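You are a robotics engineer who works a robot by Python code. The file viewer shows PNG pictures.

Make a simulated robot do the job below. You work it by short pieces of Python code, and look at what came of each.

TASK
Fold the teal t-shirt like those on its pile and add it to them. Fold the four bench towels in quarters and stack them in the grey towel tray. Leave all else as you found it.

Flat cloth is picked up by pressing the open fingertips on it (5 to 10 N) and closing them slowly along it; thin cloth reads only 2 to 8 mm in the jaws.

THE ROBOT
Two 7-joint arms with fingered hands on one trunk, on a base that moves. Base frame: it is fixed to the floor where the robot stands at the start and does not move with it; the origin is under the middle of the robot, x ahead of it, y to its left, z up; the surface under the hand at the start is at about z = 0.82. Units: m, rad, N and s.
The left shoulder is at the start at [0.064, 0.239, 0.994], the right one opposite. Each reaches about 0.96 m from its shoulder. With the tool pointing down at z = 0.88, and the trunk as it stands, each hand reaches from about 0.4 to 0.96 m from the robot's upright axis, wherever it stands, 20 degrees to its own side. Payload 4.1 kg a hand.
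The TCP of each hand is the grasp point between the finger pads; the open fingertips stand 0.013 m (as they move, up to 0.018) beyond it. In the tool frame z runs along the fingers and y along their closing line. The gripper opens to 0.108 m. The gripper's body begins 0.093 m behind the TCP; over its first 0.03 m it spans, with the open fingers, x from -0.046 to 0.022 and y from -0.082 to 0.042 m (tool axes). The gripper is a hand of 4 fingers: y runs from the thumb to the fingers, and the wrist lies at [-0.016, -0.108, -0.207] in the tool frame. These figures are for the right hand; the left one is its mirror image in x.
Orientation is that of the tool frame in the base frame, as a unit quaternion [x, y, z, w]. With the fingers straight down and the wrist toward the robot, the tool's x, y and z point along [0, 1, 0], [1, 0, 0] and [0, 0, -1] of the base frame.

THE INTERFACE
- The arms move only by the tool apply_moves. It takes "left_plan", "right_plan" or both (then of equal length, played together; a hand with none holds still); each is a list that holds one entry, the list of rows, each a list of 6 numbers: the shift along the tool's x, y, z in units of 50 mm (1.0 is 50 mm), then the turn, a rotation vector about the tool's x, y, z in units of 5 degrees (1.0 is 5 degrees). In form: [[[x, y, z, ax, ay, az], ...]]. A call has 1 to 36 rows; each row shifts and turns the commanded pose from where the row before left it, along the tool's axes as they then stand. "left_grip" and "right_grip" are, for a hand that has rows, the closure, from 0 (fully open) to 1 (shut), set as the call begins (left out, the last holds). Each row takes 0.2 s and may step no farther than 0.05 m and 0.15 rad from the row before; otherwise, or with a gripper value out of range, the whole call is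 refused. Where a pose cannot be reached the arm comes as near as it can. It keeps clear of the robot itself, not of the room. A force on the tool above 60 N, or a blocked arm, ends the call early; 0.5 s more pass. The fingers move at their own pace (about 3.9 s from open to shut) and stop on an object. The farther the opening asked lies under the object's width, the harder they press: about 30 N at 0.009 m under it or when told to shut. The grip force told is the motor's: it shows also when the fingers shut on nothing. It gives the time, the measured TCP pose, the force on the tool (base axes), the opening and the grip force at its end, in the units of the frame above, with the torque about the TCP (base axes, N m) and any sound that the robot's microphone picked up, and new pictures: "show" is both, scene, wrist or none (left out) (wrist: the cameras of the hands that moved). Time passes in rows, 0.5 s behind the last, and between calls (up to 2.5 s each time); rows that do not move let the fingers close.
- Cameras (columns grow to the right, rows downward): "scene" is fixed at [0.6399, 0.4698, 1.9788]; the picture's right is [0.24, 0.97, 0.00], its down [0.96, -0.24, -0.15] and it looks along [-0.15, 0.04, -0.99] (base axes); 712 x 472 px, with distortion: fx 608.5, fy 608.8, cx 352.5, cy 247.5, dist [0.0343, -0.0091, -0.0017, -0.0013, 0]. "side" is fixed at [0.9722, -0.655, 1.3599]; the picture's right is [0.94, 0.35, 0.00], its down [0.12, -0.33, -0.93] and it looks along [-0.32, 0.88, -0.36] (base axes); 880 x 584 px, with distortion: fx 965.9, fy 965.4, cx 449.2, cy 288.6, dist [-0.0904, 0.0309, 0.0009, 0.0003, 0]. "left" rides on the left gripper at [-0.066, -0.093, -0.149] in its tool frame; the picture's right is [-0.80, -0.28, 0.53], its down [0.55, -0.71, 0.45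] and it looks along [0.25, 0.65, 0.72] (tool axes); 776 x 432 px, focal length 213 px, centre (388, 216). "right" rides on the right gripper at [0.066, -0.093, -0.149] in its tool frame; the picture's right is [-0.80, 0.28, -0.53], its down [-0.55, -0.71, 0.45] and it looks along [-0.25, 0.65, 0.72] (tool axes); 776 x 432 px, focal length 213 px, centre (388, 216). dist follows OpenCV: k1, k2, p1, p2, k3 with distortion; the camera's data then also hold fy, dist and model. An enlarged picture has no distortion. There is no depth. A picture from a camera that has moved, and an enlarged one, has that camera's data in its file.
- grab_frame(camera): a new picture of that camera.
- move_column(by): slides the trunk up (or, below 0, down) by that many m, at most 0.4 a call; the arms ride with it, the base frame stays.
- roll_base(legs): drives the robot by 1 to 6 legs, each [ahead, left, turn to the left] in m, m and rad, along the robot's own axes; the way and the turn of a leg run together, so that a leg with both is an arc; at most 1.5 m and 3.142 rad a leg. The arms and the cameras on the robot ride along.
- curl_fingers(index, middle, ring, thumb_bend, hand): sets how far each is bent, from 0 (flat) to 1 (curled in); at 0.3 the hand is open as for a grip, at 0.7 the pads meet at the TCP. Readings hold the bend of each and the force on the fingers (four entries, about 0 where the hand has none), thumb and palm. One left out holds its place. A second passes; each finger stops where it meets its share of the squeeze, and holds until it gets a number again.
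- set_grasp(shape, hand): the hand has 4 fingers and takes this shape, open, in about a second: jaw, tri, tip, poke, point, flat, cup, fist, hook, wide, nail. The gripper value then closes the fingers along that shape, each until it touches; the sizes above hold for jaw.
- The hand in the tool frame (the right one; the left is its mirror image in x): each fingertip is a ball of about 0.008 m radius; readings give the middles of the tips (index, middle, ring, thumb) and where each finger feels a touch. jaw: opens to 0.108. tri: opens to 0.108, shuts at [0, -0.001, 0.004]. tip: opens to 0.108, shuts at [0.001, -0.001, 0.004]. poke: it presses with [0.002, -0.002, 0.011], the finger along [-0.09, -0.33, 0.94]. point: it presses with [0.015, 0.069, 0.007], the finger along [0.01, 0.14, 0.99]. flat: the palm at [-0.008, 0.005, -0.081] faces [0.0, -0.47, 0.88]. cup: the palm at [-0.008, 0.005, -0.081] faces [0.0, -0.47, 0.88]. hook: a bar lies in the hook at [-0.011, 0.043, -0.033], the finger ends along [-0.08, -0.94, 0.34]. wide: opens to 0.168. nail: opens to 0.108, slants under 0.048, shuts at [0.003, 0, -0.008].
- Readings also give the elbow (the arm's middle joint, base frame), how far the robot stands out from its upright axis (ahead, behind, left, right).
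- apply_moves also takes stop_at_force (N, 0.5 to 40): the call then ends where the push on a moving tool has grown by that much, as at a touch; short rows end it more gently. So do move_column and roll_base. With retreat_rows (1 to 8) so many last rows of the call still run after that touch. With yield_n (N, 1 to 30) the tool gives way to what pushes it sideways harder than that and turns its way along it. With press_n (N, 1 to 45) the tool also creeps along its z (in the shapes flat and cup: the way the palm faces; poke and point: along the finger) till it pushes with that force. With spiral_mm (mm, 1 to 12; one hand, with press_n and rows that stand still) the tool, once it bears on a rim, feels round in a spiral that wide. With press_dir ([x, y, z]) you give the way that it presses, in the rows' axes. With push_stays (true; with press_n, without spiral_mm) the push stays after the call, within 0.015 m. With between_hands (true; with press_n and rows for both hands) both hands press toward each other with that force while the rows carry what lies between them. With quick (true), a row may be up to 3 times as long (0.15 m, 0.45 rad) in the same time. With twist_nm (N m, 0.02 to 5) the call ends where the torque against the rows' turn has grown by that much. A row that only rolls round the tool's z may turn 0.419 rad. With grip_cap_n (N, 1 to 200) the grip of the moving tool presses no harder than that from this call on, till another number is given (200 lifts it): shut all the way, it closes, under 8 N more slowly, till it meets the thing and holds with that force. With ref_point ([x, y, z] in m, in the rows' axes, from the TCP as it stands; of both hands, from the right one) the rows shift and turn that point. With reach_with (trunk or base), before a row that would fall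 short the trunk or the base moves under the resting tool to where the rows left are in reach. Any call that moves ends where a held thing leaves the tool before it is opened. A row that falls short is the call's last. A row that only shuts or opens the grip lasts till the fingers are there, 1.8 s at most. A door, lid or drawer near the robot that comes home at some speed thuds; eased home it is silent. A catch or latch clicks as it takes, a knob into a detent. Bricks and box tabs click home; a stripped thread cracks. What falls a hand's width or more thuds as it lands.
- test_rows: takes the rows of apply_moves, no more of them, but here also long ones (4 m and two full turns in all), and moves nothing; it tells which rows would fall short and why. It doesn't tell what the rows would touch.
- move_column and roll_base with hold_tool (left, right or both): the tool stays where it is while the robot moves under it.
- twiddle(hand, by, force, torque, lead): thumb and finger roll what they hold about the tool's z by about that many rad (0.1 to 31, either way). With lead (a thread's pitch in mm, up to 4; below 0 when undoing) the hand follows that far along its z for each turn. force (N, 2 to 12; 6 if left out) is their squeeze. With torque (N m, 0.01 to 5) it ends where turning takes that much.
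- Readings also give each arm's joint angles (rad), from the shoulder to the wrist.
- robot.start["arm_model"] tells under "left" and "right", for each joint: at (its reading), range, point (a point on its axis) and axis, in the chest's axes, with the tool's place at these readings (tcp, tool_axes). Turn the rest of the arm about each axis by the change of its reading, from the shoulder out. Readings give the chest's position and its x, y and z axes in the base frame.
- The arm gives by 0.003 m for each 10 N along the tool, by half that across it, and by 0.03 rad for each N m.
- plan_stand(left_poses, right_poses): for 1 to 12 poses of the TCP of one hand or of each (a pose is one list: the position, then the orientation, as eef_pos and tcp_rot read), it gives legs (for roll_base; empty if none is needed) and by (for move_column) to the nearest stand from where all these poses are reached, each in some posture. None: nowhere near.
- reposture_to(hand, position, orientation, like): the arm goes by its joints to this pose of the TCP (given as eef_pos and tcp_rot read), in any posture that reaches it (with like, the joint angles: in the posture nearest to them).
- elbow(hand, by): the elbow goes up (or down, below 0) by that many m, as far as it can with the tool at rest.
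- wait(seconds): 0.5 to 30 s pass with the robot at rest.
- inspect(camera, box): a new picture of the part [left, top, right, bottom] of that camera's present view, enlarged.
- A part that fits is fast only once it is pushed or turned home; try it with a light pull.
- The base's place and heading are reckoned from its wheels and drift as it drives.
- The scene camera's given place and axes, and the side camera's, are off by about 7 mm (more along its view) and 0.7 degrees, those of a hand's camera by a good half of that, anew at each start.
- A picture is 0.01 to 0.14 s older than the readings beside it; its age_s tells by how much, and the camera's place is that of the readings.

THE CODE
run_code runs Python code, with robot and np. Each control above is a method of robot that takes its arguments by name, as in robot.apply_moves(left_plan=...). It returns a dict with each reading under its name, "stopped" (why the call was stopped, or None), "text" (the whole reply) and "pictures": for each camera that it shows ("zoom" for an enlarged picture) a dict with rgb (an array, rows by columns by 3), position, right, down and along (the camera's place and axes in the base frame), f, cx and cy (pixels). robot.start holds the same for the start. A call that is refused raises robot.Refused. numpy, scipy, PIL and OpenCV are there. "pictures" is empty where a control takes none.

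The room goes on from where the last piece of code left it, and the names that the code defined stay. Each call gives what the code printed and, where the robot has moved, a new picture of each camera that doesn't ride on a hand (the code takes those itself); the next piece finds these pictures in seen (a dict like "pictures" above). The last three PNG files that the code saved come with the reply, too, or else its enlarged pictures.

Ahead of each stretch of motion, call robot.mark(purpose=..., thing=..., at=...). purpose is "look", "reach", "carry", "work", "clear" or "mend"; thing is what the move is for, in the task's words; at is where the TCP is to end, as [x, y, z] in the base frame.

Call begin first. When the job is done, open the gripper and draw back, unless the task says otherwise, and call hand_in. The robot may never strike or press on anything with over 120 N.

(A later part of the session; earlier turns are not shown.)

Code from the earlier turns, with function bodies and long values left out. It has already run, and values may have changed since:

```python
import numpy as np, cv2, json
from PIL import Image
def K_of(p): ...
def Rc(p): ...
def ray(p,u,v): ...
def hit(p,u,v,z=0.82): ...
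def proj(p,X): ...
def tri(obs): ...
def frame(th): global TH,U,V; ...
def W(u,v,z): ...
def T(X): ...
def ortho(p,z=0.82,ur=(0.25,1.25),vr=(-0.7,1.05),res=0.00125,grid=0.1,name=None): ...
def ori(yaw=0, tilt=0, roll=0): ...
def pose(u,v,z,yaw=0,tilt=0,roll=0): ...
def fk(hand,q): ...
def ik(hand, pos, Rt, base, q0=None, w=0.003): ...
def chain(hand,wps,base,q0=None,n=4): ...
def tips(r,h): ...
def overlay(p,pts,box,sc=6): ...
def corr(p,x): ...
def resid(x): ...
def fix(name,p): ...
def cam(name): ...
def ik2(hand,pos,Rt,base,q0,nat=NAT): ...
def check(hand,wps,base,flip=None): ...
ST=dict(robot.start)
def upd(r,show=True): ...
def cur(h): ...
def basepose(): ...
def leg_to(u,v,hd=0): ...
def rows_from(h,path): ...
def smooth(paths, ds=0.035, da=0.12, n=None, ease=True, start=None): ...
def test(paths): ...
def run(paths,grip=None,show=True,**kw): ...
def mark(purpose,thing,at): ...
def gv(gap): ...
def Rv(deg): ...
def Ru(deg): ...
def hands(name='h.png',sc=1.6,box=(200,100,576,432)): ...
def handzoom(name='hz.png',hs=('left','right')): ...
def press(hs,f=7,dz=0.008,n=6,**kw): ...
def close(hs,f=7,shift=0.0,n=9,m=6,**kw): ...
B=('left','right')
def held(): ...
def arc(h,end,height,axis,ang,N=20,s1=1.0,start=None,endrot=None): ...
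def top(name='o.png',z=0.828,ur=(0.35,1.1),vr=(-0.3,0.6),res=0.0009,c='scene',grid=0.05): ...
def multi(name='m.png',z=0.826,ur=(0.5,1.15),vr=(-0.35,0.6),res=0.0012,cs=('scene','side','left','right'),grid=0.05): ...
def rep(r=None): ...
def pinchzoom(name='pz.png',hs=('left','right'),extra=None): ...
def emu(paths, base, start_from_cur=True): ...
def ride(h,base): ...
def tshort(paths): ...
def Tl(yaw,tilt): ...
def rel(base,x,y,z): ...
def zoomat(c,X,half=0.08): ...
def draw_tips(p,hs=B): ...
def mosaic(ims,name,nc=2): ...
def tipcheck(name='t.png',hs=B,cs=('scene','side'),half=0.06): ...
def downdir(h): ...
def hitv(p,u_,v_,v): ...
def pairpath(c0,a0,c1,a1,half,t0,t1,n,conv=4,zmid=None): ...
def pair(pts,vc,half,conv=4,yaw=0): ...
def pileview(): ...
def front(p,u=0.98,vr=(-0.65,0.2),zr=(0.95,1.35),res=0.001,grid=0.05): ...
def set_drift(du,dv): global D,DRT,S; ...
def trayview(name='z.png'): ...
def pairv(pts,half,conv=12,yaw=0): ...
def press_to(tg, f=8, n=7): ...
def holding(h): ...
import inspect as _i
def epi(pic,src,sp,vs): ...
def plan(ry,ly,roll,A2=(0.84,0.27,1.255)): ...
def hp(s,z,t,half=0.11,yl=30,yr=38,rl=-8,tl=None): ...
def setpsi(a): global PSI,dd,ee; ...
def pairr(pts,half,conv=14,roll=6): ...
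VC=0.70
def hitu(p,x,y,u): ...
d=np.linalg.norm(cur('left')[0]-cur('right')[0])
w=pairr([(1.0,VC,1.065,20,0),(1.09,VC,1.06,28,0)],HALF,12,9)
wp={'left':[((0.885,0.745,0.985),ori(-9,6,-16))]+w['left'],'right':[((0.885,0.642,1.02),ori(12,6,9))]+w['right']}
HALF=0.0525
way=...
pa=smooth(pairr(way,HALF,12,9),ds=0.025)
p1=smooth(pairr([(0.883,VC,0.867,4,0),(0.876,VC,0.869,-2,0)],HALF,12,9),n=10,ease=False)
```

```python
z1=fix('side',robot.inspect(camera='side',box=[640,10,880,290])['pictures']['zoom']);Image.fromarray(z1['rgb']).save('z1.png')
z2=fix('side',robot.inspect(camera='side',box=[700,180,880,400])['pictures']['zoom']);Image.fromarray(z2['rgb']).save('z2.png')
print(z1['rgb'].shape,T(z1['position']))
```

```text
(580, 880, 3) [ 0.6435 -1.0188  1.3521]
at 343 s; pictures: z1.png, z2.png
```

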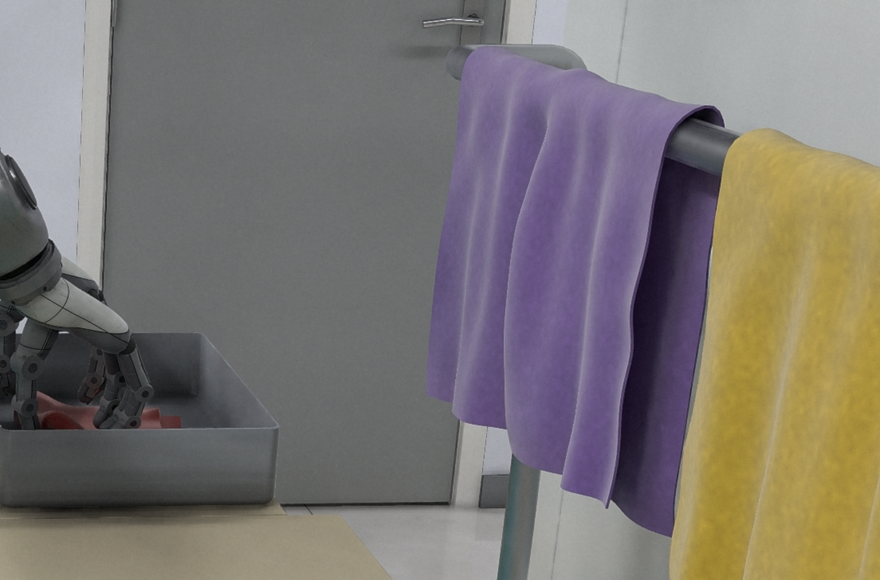

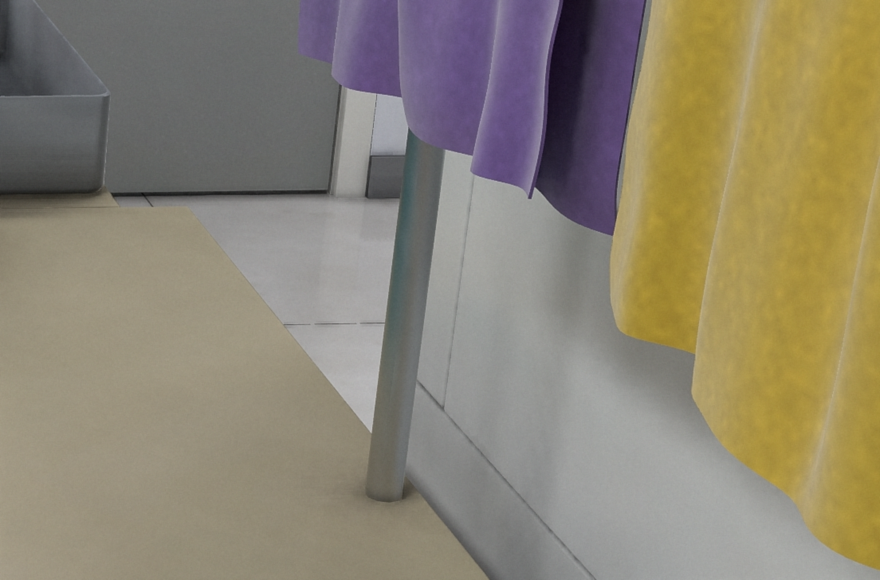

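```python
print(hitv(z1,608,507,-0.24),hitv(z1,670,537,-0.24),hitv(z1,700,108,-0.24),hitv(z1,427,394,0.012),hitv(z1,475,48,0.012))
a_=pairr([(0.876,VC,0.92,-2,0)],HALF,12,9);b_=pairr([(0.865,0.68,1.05,6,8)],0.07,10,6);c_=pairr([(0.865,0.652,1.20,18,18)],0.095,8,0)
pa=smooth({h:a_[h]+b_[h]+c_[h] for h in B},ds=0.04)
if tshort(pa):
    mark('clear','red towel',(0.865,0.652,1.20))
    r=run(pa,grip={h:gv(0.045) for h in B})
    mark('reach','purple towel',(0.85,-0.11,1.20))
    r=upd(robot.roll_base(legs=[leg_to(0.235,-0.112,0)]))
    print(basepose())
    hands()
    b=zoomat('scene',W(0.92,0.69,0.84),0.13);Image.fromarray(b['rgb']).save('b.png')
    tipcheck()
```

```text
[ 0.9906 -0.24    1.0846] [ 1.0204 -0.24    1.0704] [ 1.0052 -0.24    1.2541] [0.9899 0.012  1.0655] [0.996  0.012  1.2525]
11 every row is in reach
t 346.3 stopped None
  l [0.837  0.7425 1.2003] F [ 0.2 -1.5  2.7] gap 0.0442 sep 0.0612 0.0616 lowtip 1.1797 elb [0.5  0.91 1.14] q [ 0.7  0.5 -0.7  2.3  0.1 -1.7  0.9]
  r [0.8951 0.56   1.1995] F [ 2.2  1.3 -1.4] gap 0.0439 sep 0.0590 0.0611 lowtip 1.1799 elb [0.75 0.18 1.19] q [ 0.8  0.6 -0.8  2.3  0.2 -1.7  1.1]
t 349.8 stopped None
  l [ 0.8484 -0.0172  1.1998] F [-0.3 -1.   3.4] gap 0.0442 sep 0.0612 0.0616 lowtip 1.1792 elb [0.58 0.25 1.14] q [ 0.7  0.5 -0.7  2.3  0.1 -1.7  0.9]
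  r [ 0.8469 -0.2087  1.1993] F [ 0.7 -0.8 -2.6] gap 0.0439 sep 0.0590 0.0611 lowtip 1.1797 elb [ 0.59 -0.52  1.19] q [ 0.8  0.6 -0.8  2.3  0.2 -1.7  1.1]
(np.float64(0.23953923870629204), np.float64(-0.11346384058372982), np.float64(0.09341051354690509), 1.3897)
scene right 522 is not a number from 0 to 472
at 350 s; pictures: scene, side, h.png, b.png, t.png
```

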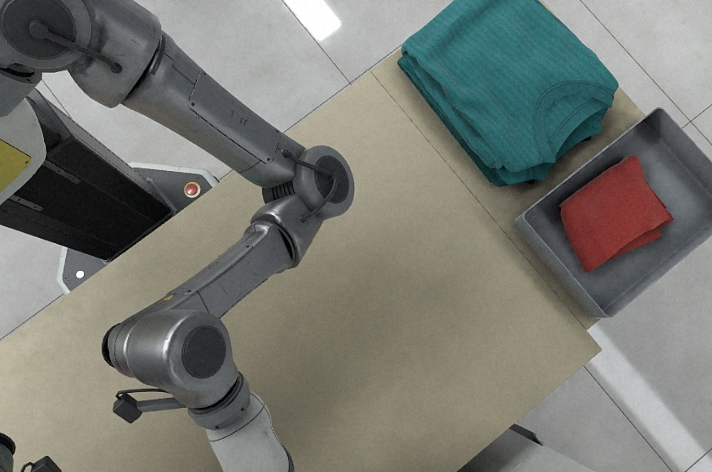

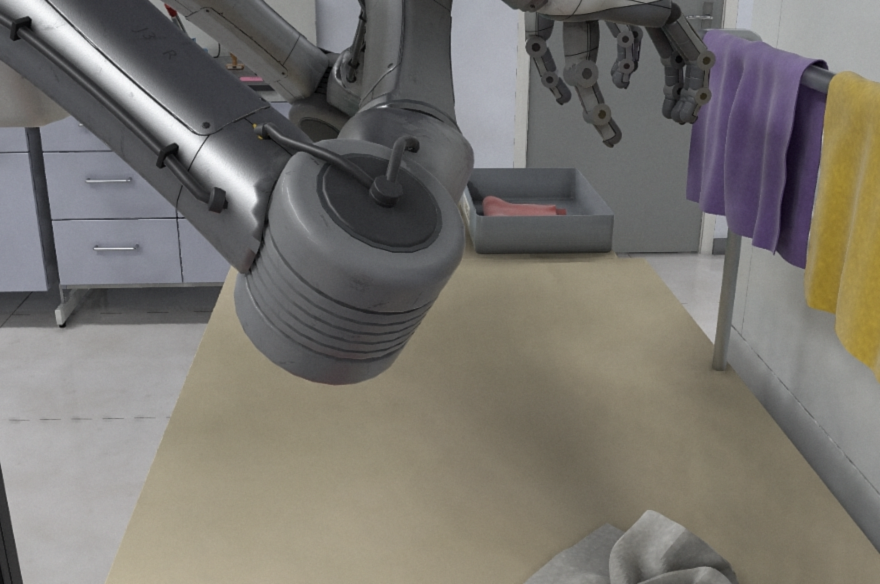

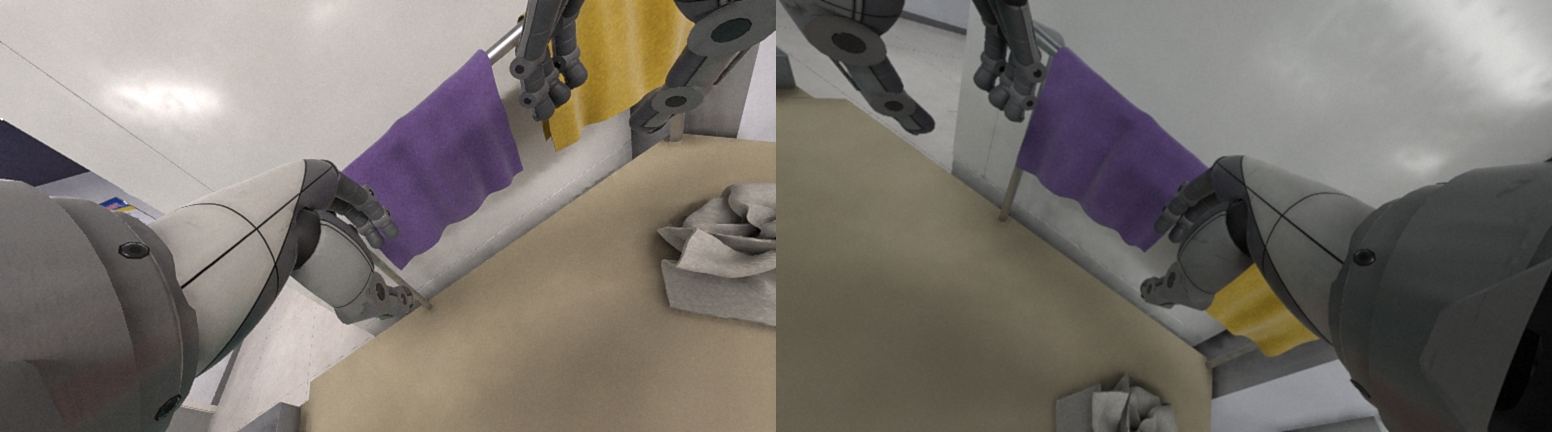

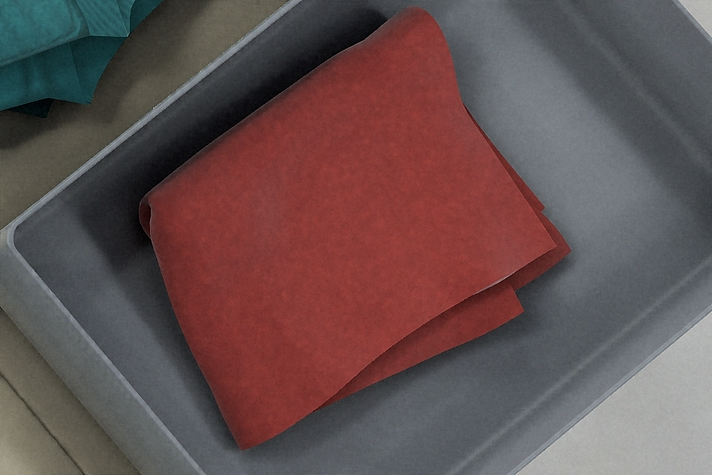

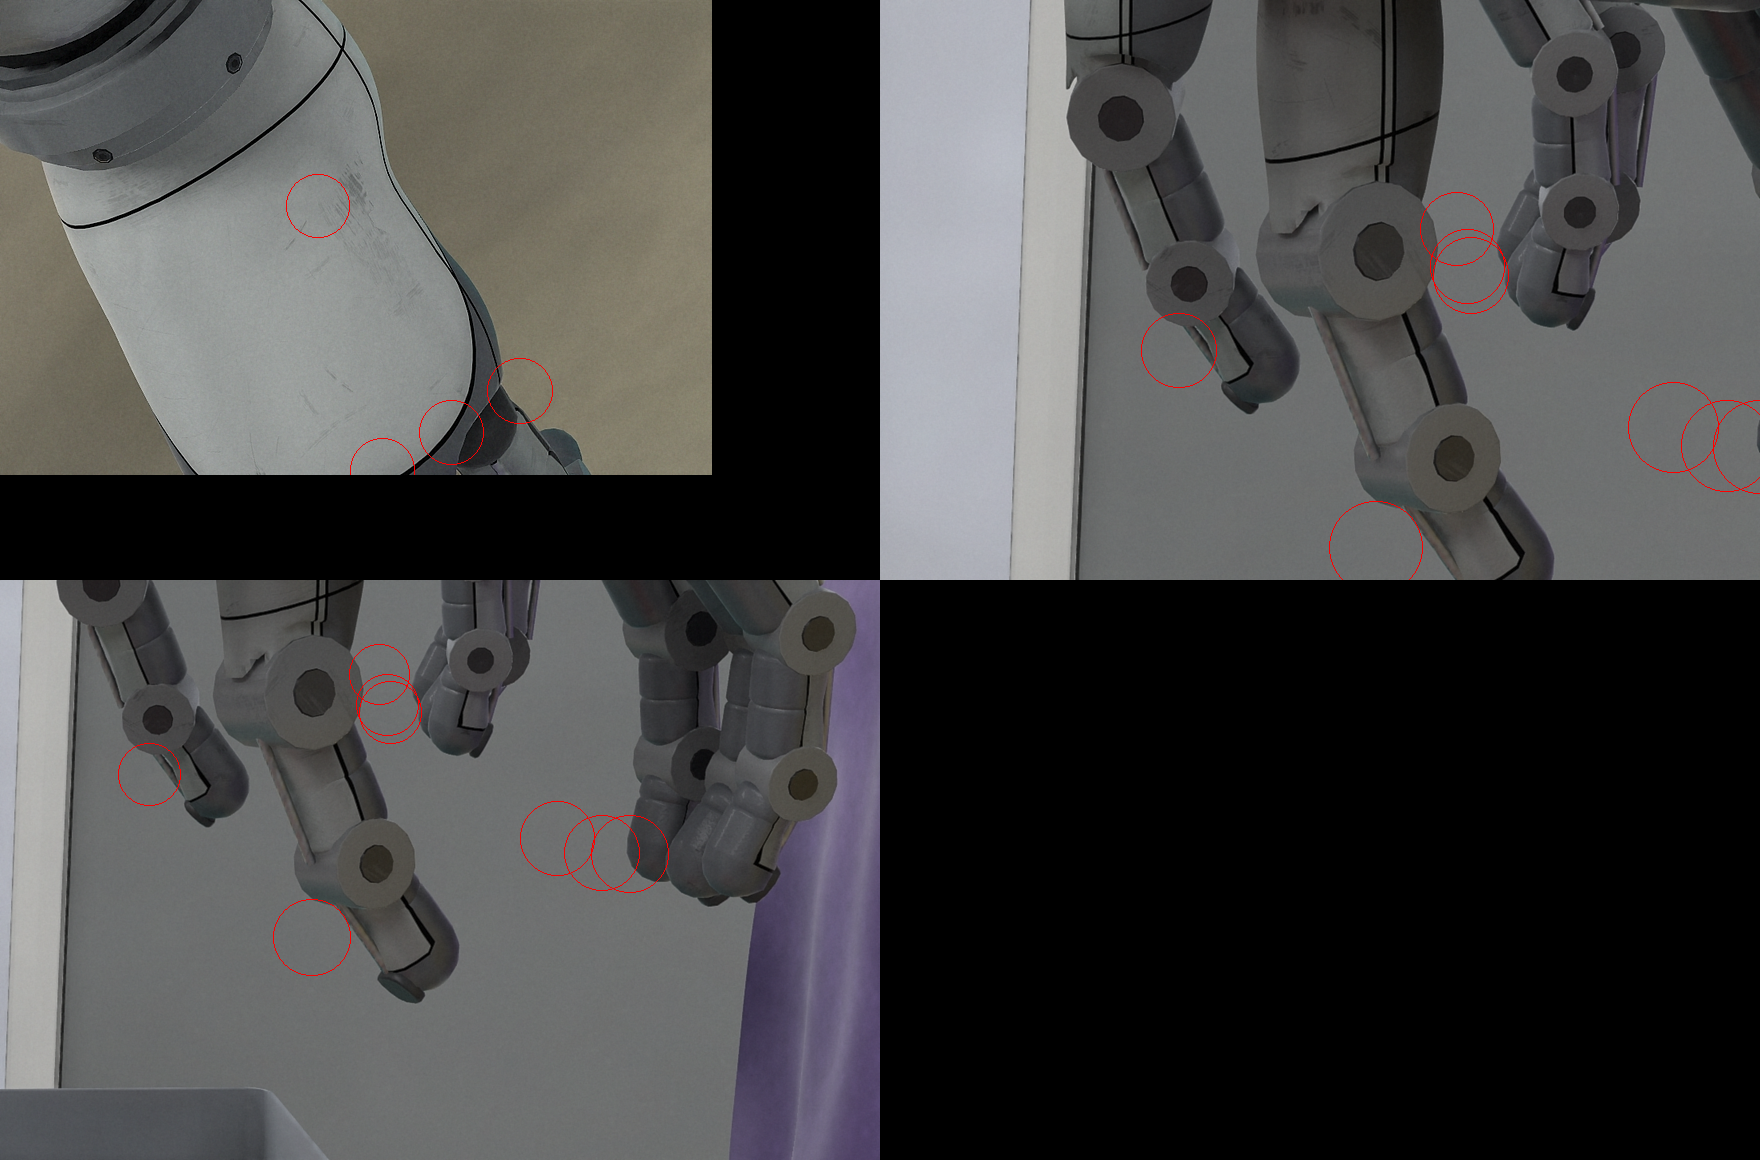

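```python
b=zoomat('scene',W(0.955,0.76,0.84),0.055);Image.fromarray(b['rgb']).save('b.png')
b2=zoomat('scene',W(0.92,0.69,0.84),0.13);ortho(b2,z=0.838,ur=(0.80,1.05),vr=(0.54,0.86),res=0.0003,grid=0.02,name='o.png')
zs=zoomat('side',W(0.92,0.70,0.87),0.07);Image.fromarray(zs['rgb']).save('zs.png')
```

```text
at 350 s; pictures: b.png, o.png, zs.png
```

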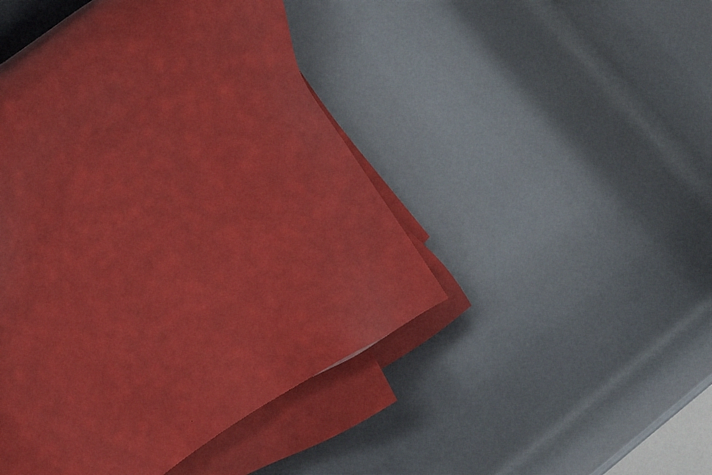

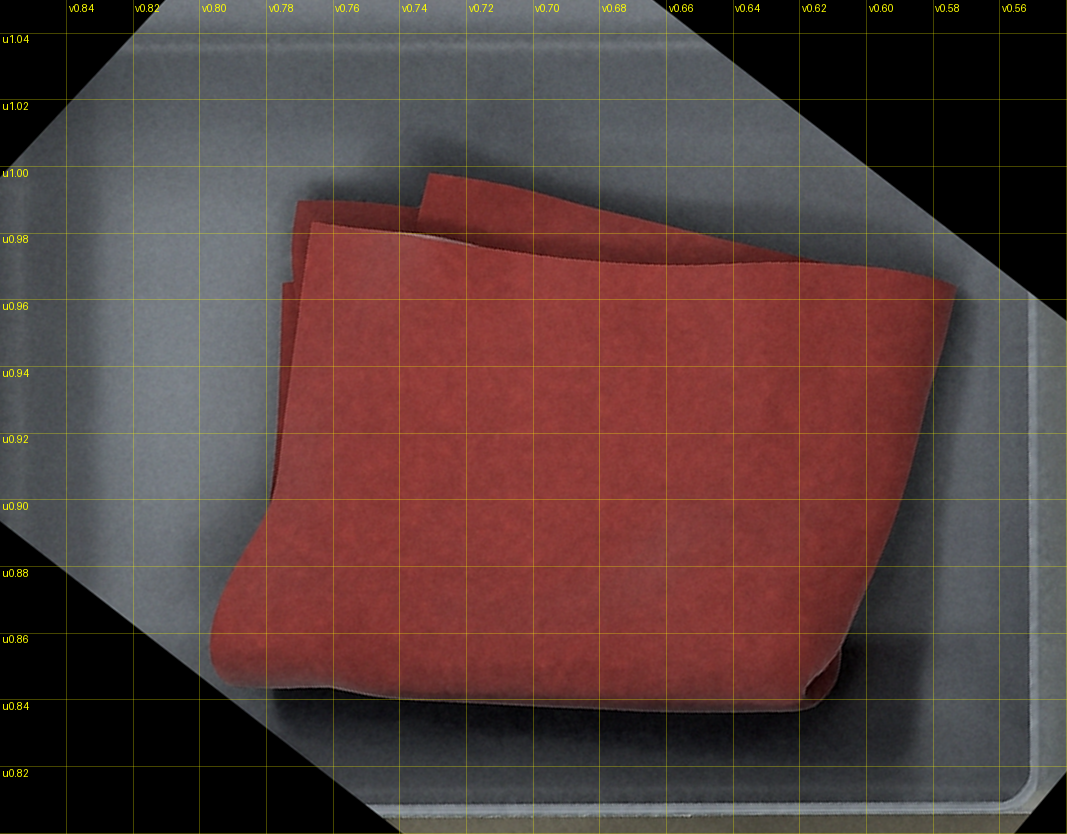

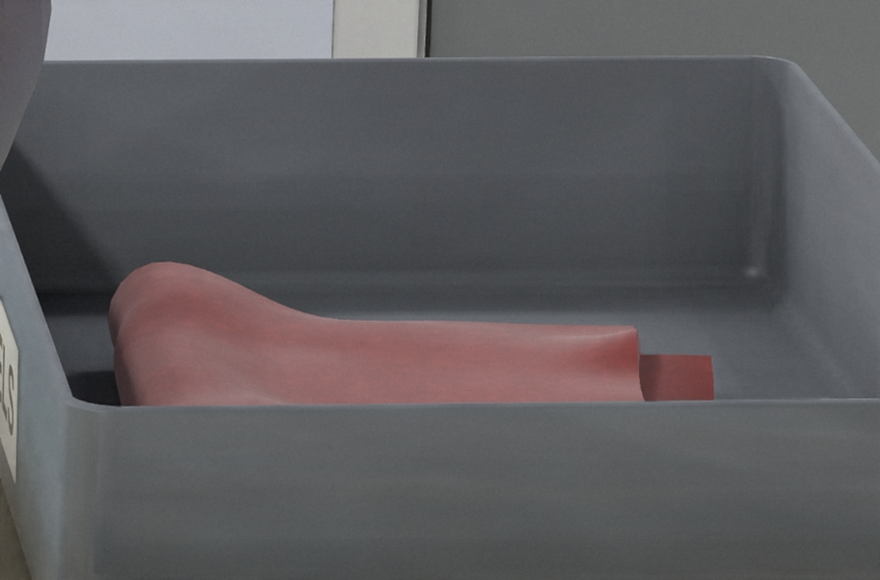

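```python
zl=robot.inspect(camera='left',box=[320,20,640,330])['pictures']['zoom'];zr=robot.inspect(camera='right',box=[190,20,480,280])['pictures']['zoom']
Image.fromarray(zl['rgb']).resize((1552,864),Image.BICUBIC).save('zl.png');Image.fromarray(zr['rgb']).resize((1552,864),Image.BICUBIC).save('zr.png')
zs=fix('side',robot.inspect(camera='side',box=[660,10,880,390])['pictures']['zoom']);Image.fromarray(zs['rgb']).save('zs.png')
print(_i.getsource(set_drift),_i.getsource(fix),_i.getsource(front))
```

```text
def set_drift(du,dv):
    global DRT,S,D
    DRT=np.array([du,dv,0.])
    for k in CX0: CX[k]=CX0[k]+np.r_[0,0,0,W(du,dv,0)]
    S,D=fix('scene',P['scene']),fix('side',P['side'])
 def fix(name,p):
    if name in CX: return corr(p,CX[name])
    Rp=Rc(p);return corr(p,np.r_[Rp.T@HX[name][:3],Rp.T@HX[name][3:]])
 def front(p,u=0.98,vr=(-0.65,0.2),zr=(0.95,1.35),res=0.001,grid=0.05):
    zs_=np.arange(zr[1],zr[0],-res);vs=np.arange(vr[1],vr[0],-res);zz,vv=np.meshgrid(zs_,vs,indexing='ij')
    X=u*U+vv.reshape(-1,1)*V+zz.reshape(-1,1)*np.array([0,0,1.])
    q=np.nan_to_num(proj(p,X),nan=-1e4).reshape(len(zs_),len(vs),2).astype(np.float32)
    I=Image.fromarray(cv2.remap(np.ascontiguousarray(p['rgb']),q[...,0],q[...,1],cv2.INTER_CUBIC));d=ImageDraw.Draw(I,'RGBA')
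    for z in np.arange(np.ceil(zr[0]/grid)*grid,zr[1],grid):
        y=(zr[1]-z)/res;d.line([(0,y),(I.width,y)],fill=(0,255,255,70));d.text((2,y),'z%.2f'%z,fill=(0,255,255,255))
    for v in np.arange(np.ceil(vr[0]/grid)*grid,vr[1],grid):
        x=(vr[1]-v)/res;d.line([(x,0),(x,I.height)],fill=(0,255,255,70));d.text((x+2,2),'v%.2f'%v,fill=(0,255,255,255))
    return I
at 350 s; pictures: zl.png, zr.png, zs.png
```

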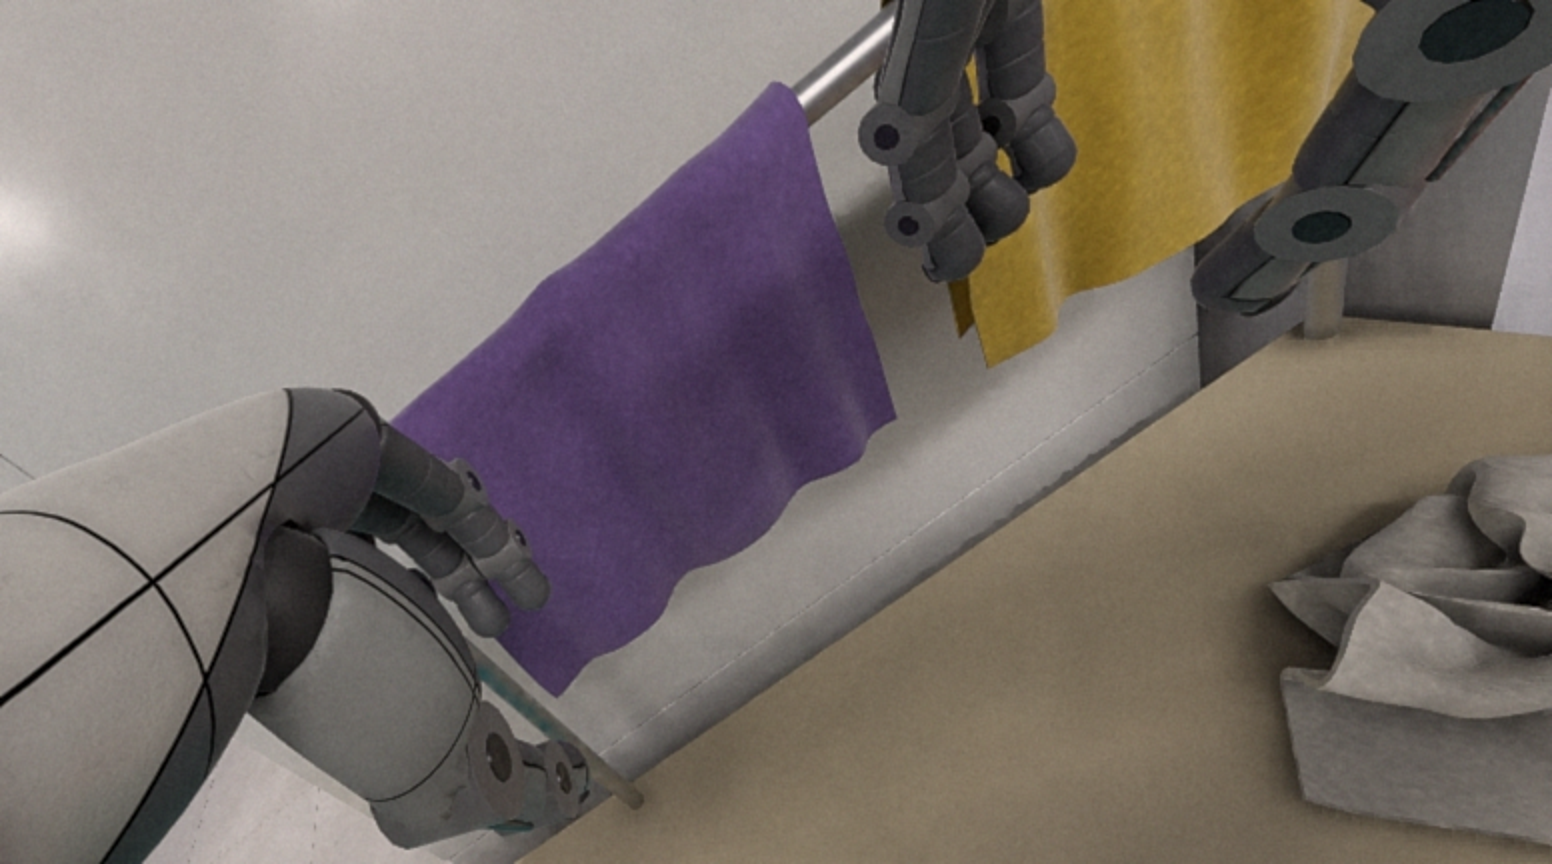

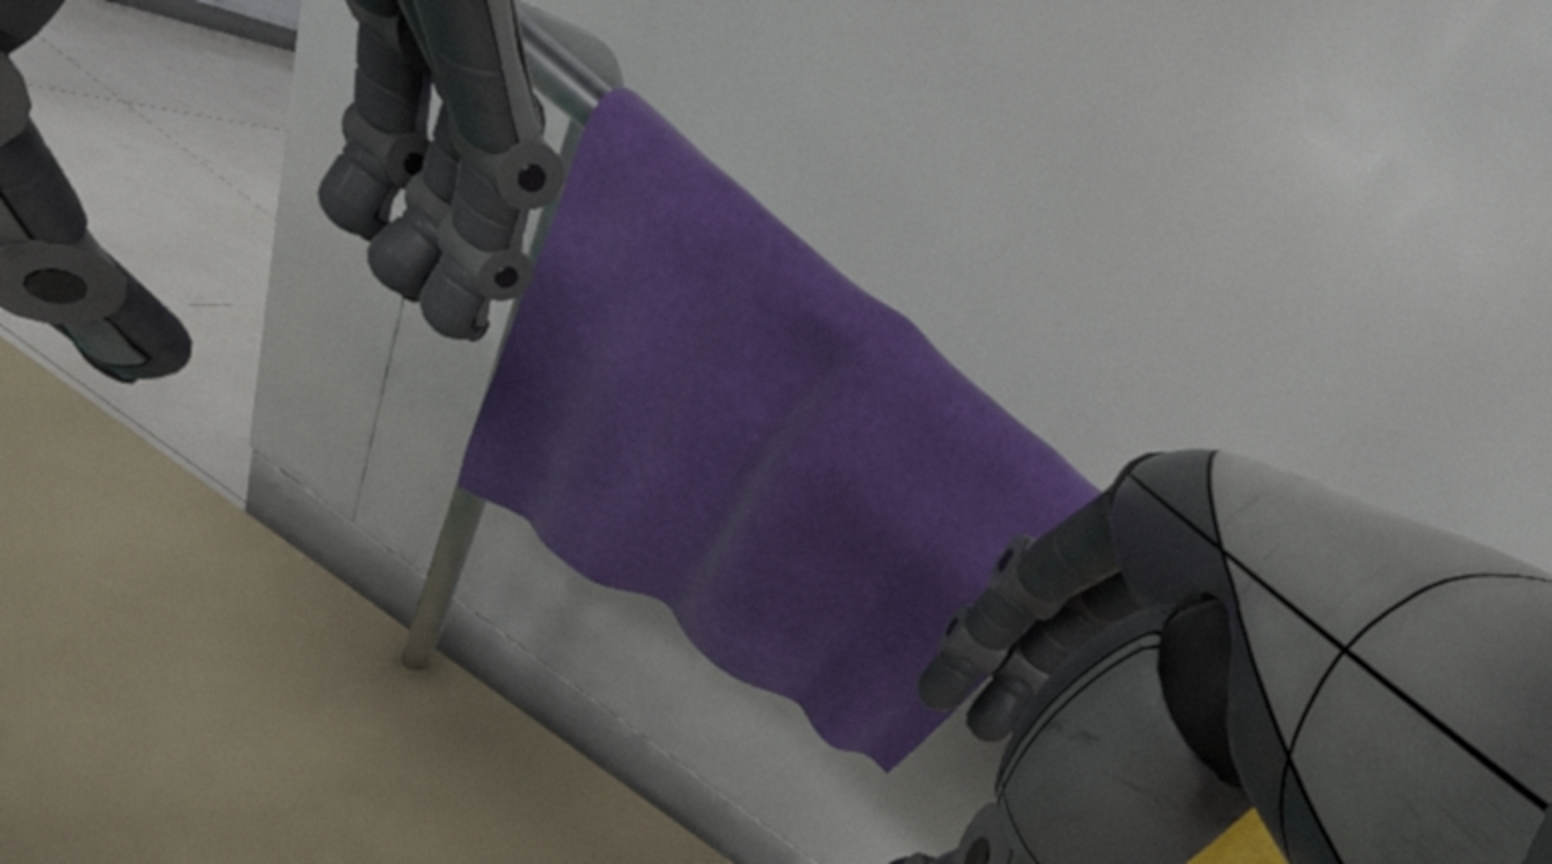

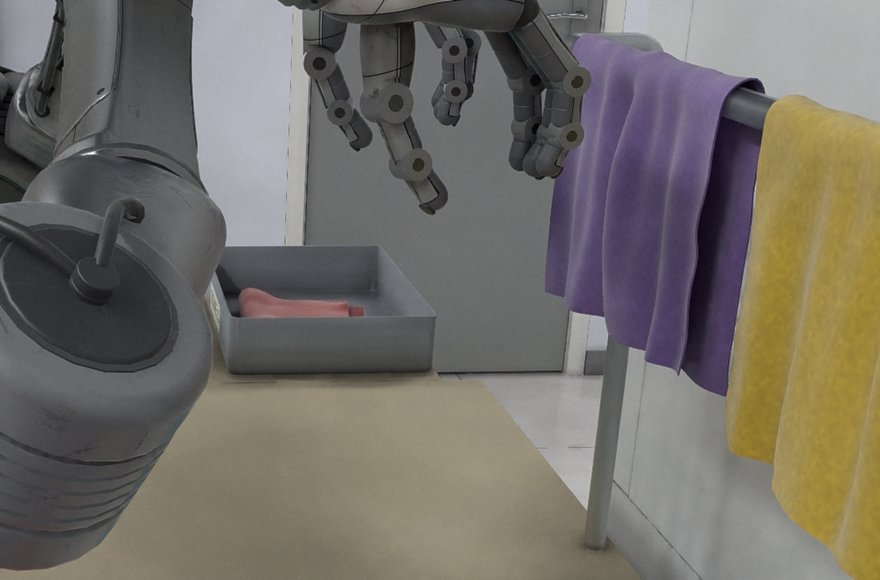

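```python
from scipy.optimize import least_squares
zl=fix('left',zl);zr=fix('right',zr)
zs_raw=robot.inspect(camera='side',box=[660,10,880,390])['pictures']['zoom']
tL=tips(ST,'left');tR=tips(ST,'right')
pts={'BL':[(zl,557/2,695/2),(zr,459/2,487/2),('s',545,290)],'BR':[(zl,896/2,418/2),(zr,887/2,772/2),('s',679,374)],'foot':[(zl,636/2,803/2),(zr,415/2,665/2),('s',596,545)],
     'TR':[(zl,780/2,82/2),('s',742,77)],'TL':[(zr,620/2,87/2),('s',588,35)],'Yc':[(zl,988/2,367/2),('s',730,448)]}
def resid(x,ret=False):
    set_drift(*x);s=fix('side',zs_raw);out=[];R_={}
    for k,o in pts.items():
        X,res=tri([(s if a[0]=='s' else a[0],a[1],a[2]) if isinstance(a[0],str) else a for a in o]);R_[k]=(np.round(T(X),4),res)
        if k!='Yc': out+=[np.linalg.norm(np.cross(ray(s if isinstance(a[0],str) else a[0],a[1],a[2]),X-np.array((s if isinstance(a[0],str) else a[0])['position']))) for a in o]
    for X,q in ((tL[3],(359,137)),(tR[3],(433,198)),(tL[0],(448,112)),(tR[2],(547,163))): out+=list((proj(s,X)[0]-q)/1500)
    return R_ if ret else np.array(out)
for o in pts.values():
    for i,a in enumerate(o):
        pass
pts={k:[(a[0],a[1],a[2]) for a in o] for k,o in pts.items()}
def resid(x,ret=False):
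    set_drift(*x);s=fix('side',zs_raw);out=[];R_={}
    for k,o in pts.items():
        ob=[((s if isinstance(a[0],str) else a[0]),a[1],a[2]) for a in o]
        X,res=tri(ob);R_[k]=(np.round(T(X),4),res)
        if k!='Yc':
            for p,a,b in ob: out+=list(np.cross(ray(p,a,b),X-np.array(p['position'])))
    for X,q in ((tL[3],(359,137)),(tR[3],(433,198)),(tL[0],(448,112)),(tR[2],(547,163))): out+=list((proj(s,X)[0]-q)/1500)
    return R_ if ret else np.array(out)
sol=least_squares(resid,[0.005,-0.01],diff_step=None);print(sol.x,np.abs(sol.fun).max())
for k,v in resid(sol.x,True).items(): print(k,v)
print(T(hit(zl,636/2,803/2,0.821)),T(hit(zr,415/2,665/2,0.821)))
```

```text
[ 0.0064 -0.0074] 0.0029565928715508108
BL (array([0.973 , 0.0202, 1.068 ]), array([0.0028, 0.0014, 0.0016]))
BR (array([ 0.9751, -0.2236,  1.082 ]), array([0.0003, 0.0012, 0.0014]))
foot (array([1.0555, 0.069 , 0.8297]), array([0.0026, 0.0031, 0.0007]))
TR (array([ 0.9831, -0.2333,  1.2557]), array([0.0004, 0.0004]))
TL (array([0.9816, 0.0153, 1.2535]), array([0.0001, 0.0001]))
Yc (array([ 0.9841, -0.286 ,  1.0614]), array([0.001, 0.001]))
[1.0627 0.074  0.821 ] [1.0604 0.0697 0.821 ]
at 350 s; pictures: 608_zoom.png
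```

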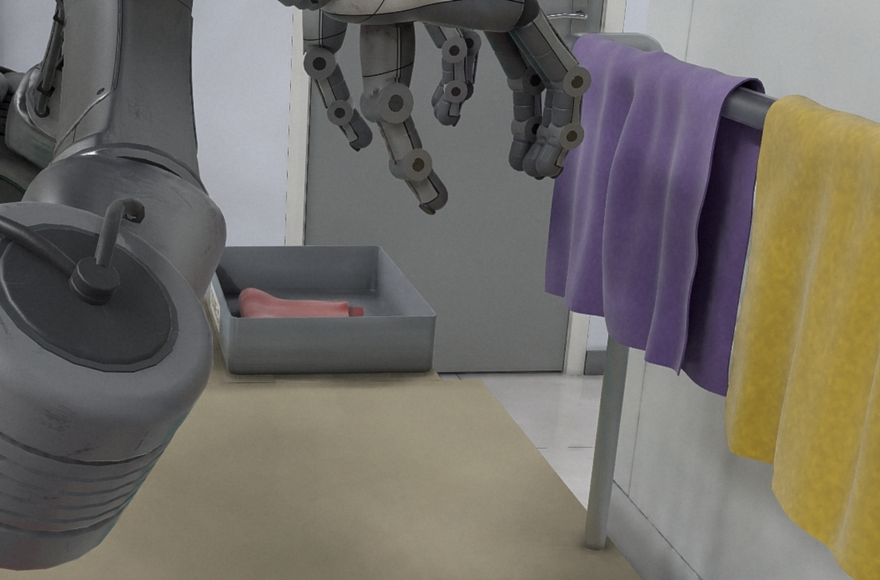

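```python
set_drift(*sol.x);s=fix('side',zs_raw)
# rail axis: intersect the sight planes of the side and left cameras
def rail_axis(obs):
    A=[];b=[]
    for p,x,y in obs:
        r=T(ray(p,x,y));o=T(p['position']);n=np.array([r[2],-r[0]]);n/=np.linalg.norm(n);A.append(n);b.append(n@o[[0,2]])
    return np.linalg.lstsq(np.array(A),np.array(b),rcond=None)[0]
print(rail_axis([(s,745,106),(zl,820/2,94/2),(zl,870/2,50/2),(zr,570/2,72/2)]), hitv(s,745,106,-0.252))
RU,RZ,PV=0.987,1.24,-0.109
way=[(0.885,PV,1.268,15,0),(0.945,PV,1.295,9,0),(RU,PV,1.283,4,0)]
pa=smooth(pairr(way,0.099,0,0),ds=0.025)
ok=tshort(smooth(pairr(way+[(RU,PV,1.243,4,0),(RU,PV,1.33,10,0)],0.099,0,0),ds=0.025))
if ok and tshort(pa):
    mark('reach','purple towel',(RU,PV+0.1,1.243))
    r=run(pa)
    hands()
    zs=zoomat('side',W(RU,-0.15,1.26),0.07);Image.fromarray(zs['rgb']).save('zs.png')
```

```text
[0.9333 1.2561] [ 0.9786 -0.252   1.2433]
15 every row is in reach
10 every row is in reach
t 352.9 stopped None
  l [ 0.9865 -0.0107  1.2834] F [ 0.5 -1.   1.9] gap 0.0442 sep 0.0612 0.0616 lowtip 1.2699 elb [0.68 0.18 1.26] q [ 1.1  0.4 -0.5  1.7  0.4 -1.8  0.8]
  r [ 0.9868 -0.2102  1.2828] F [ 0.4 -0.9  1.6] gap 0.0439 sep 0.0590 0.0611 lowtip 1.2700 elb [ 0.68 -0.45  1.29] q [ 1.2  0.5 -0.7  1.7  0.6 -1.7  1. ]
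at 353 s; pictures: scene, side, h.png, zs.png
```

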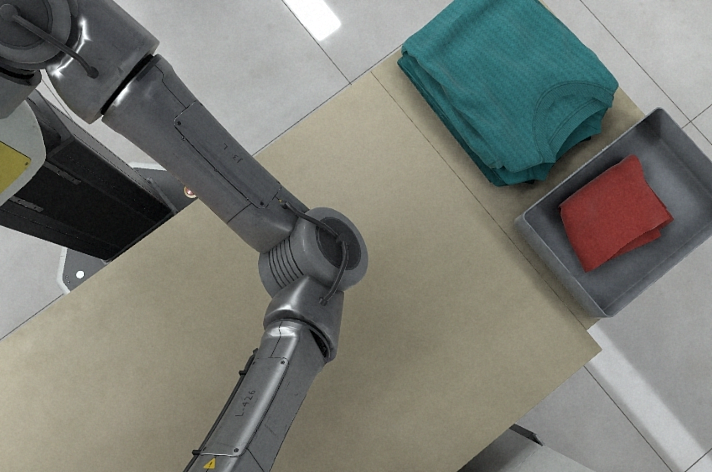

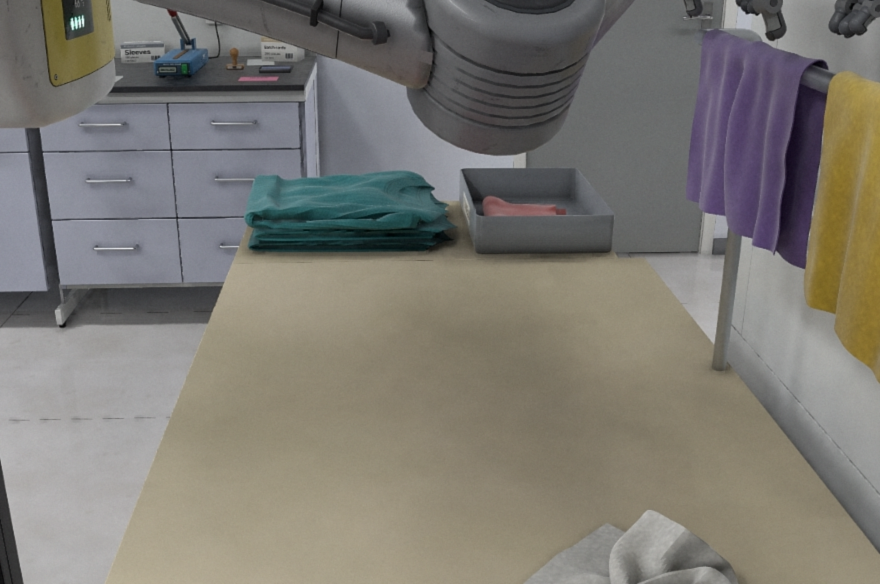

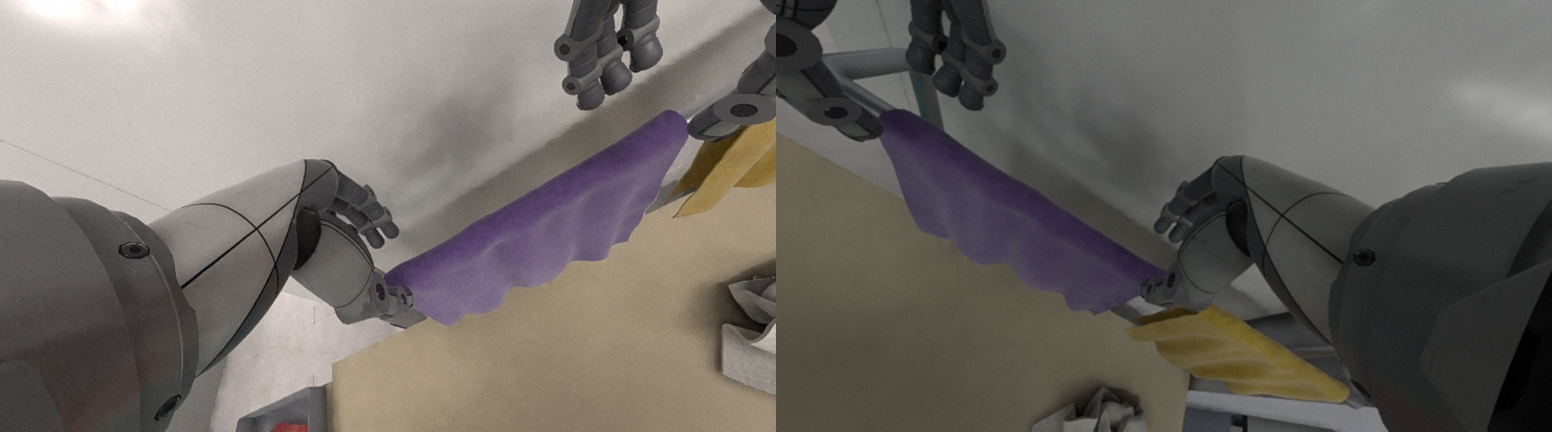

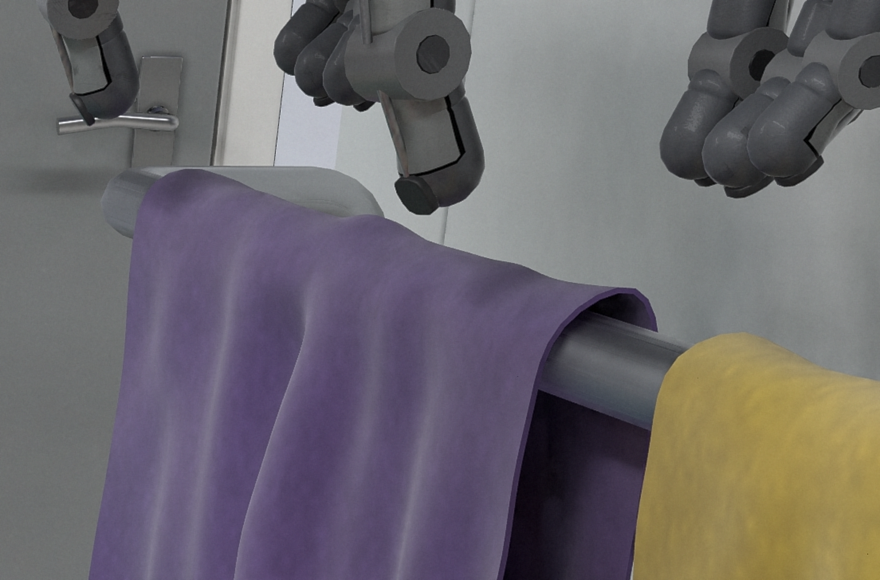

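```python
for q in ((540,370),(657,330),(625,290),(600,358)): print(np.round(hitv(zs,*q,-0.233),4))
print(np.round(proj(zs,tips(ST,'right')),0),np.round(proj(zs,tips(ST,'left')),0))
print(np.round(hitv(zs,140,210,0.0155),4),np.round(hitv(zs,190,170,0.0155),4))
pl_,pr_=cam('left'),cam('right')
print(rail_axis([(zl,820/2,94/2),(pl_,700,112),(zr,570/2,72/2),(pr_,75,92)]))
```

```text
[ 0.9745 -0.233   1.2393]
[ 0.9976 -0.233   1.2474]
[ 0.9897 -0.233   1.2553]
[ 0.9866 -0.233   1.2418]
[[704. 144.]
 [754. 154.]
 [794. 143.]
 [446. 162.]] [[377.  70.]
 [352.  68.]
 [328.  42.]
 [123.  82.]]
[0.972  0.0155 1.244 ] [0.9842 0.0155 1.2543]
[0.99   1.2416]
at 353 s; pictures: none, as the robot has not moved
```

```python
RU=0.9875
pa=smooth(pairr([(RU,PV,1.243,3,0)],0.099,0,0),n=5)
r=run(pa,grip={h:gv(0.035) for h in B})
zz=1.243+np.cumsum([0,0,0,0.004,0.004,0.003,0.002,0.0015,0.0015,0.001,0.001,0,0,0])
pa=pairr([(RU,PV,z,3,0) for z in zz],0.099,0,0)
mark('work','purple towel',(RU,PV+0.1,1.261))
r=run(pa,grip={h:1.0 for h in B},grip_cap_n=10)
hands()
zs=zoomat('side',W(RU,-0.15,1.26),0.07);Image.fromarray(zs['rgb']).save('zs.png')
```

```text
t 355.1 stopped None
  l [ 0.9877 -0.0101  1.2423] F [ 0.1 -0.2  2.6] gap 0.0354 sep 0.0508 0.0516 lowtip 1.2293 elb [0.67 0.19 1.23] q [ 1.   0.4 -0.5  1.7  0.4 -1.8  0.8]
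  r [ 0.9871 -0.2072  1.2441] F [2.3 0.5 0.6] gap 0.0346 sep 0.0509 0.0506 lowtip 1.2318 elb [ 0.67 -0.45  1.27] q [ 1.1  0.5 -0.7  1.7  0.6 -1.7  1. ]
t 358.4 stopped None
  l [ 0.9879 -0.0106  1.2618] F [ 0.6 -0.1  3.6] gap 0.0034 sep 0.0172 0.0171 lowtip 1.2485 elb [0.67 0.18 1.25] q [ 1.1  0.4 -0.5  1.7  0.4 -1.8  0.8]
  r [ 0.9876 -0.2079  1.2615] F [2.4 0.  0.6] gap 0.0 sep 0.0151 0.0181 lowtip 1.2485 elb [ 0.68 -0.44  1.28] q [ 1.1  0.5 -0.7  1.7  0.6 -1.7  1. ]
at 360 s; pictures: scene, side, h.png, zs.png
```

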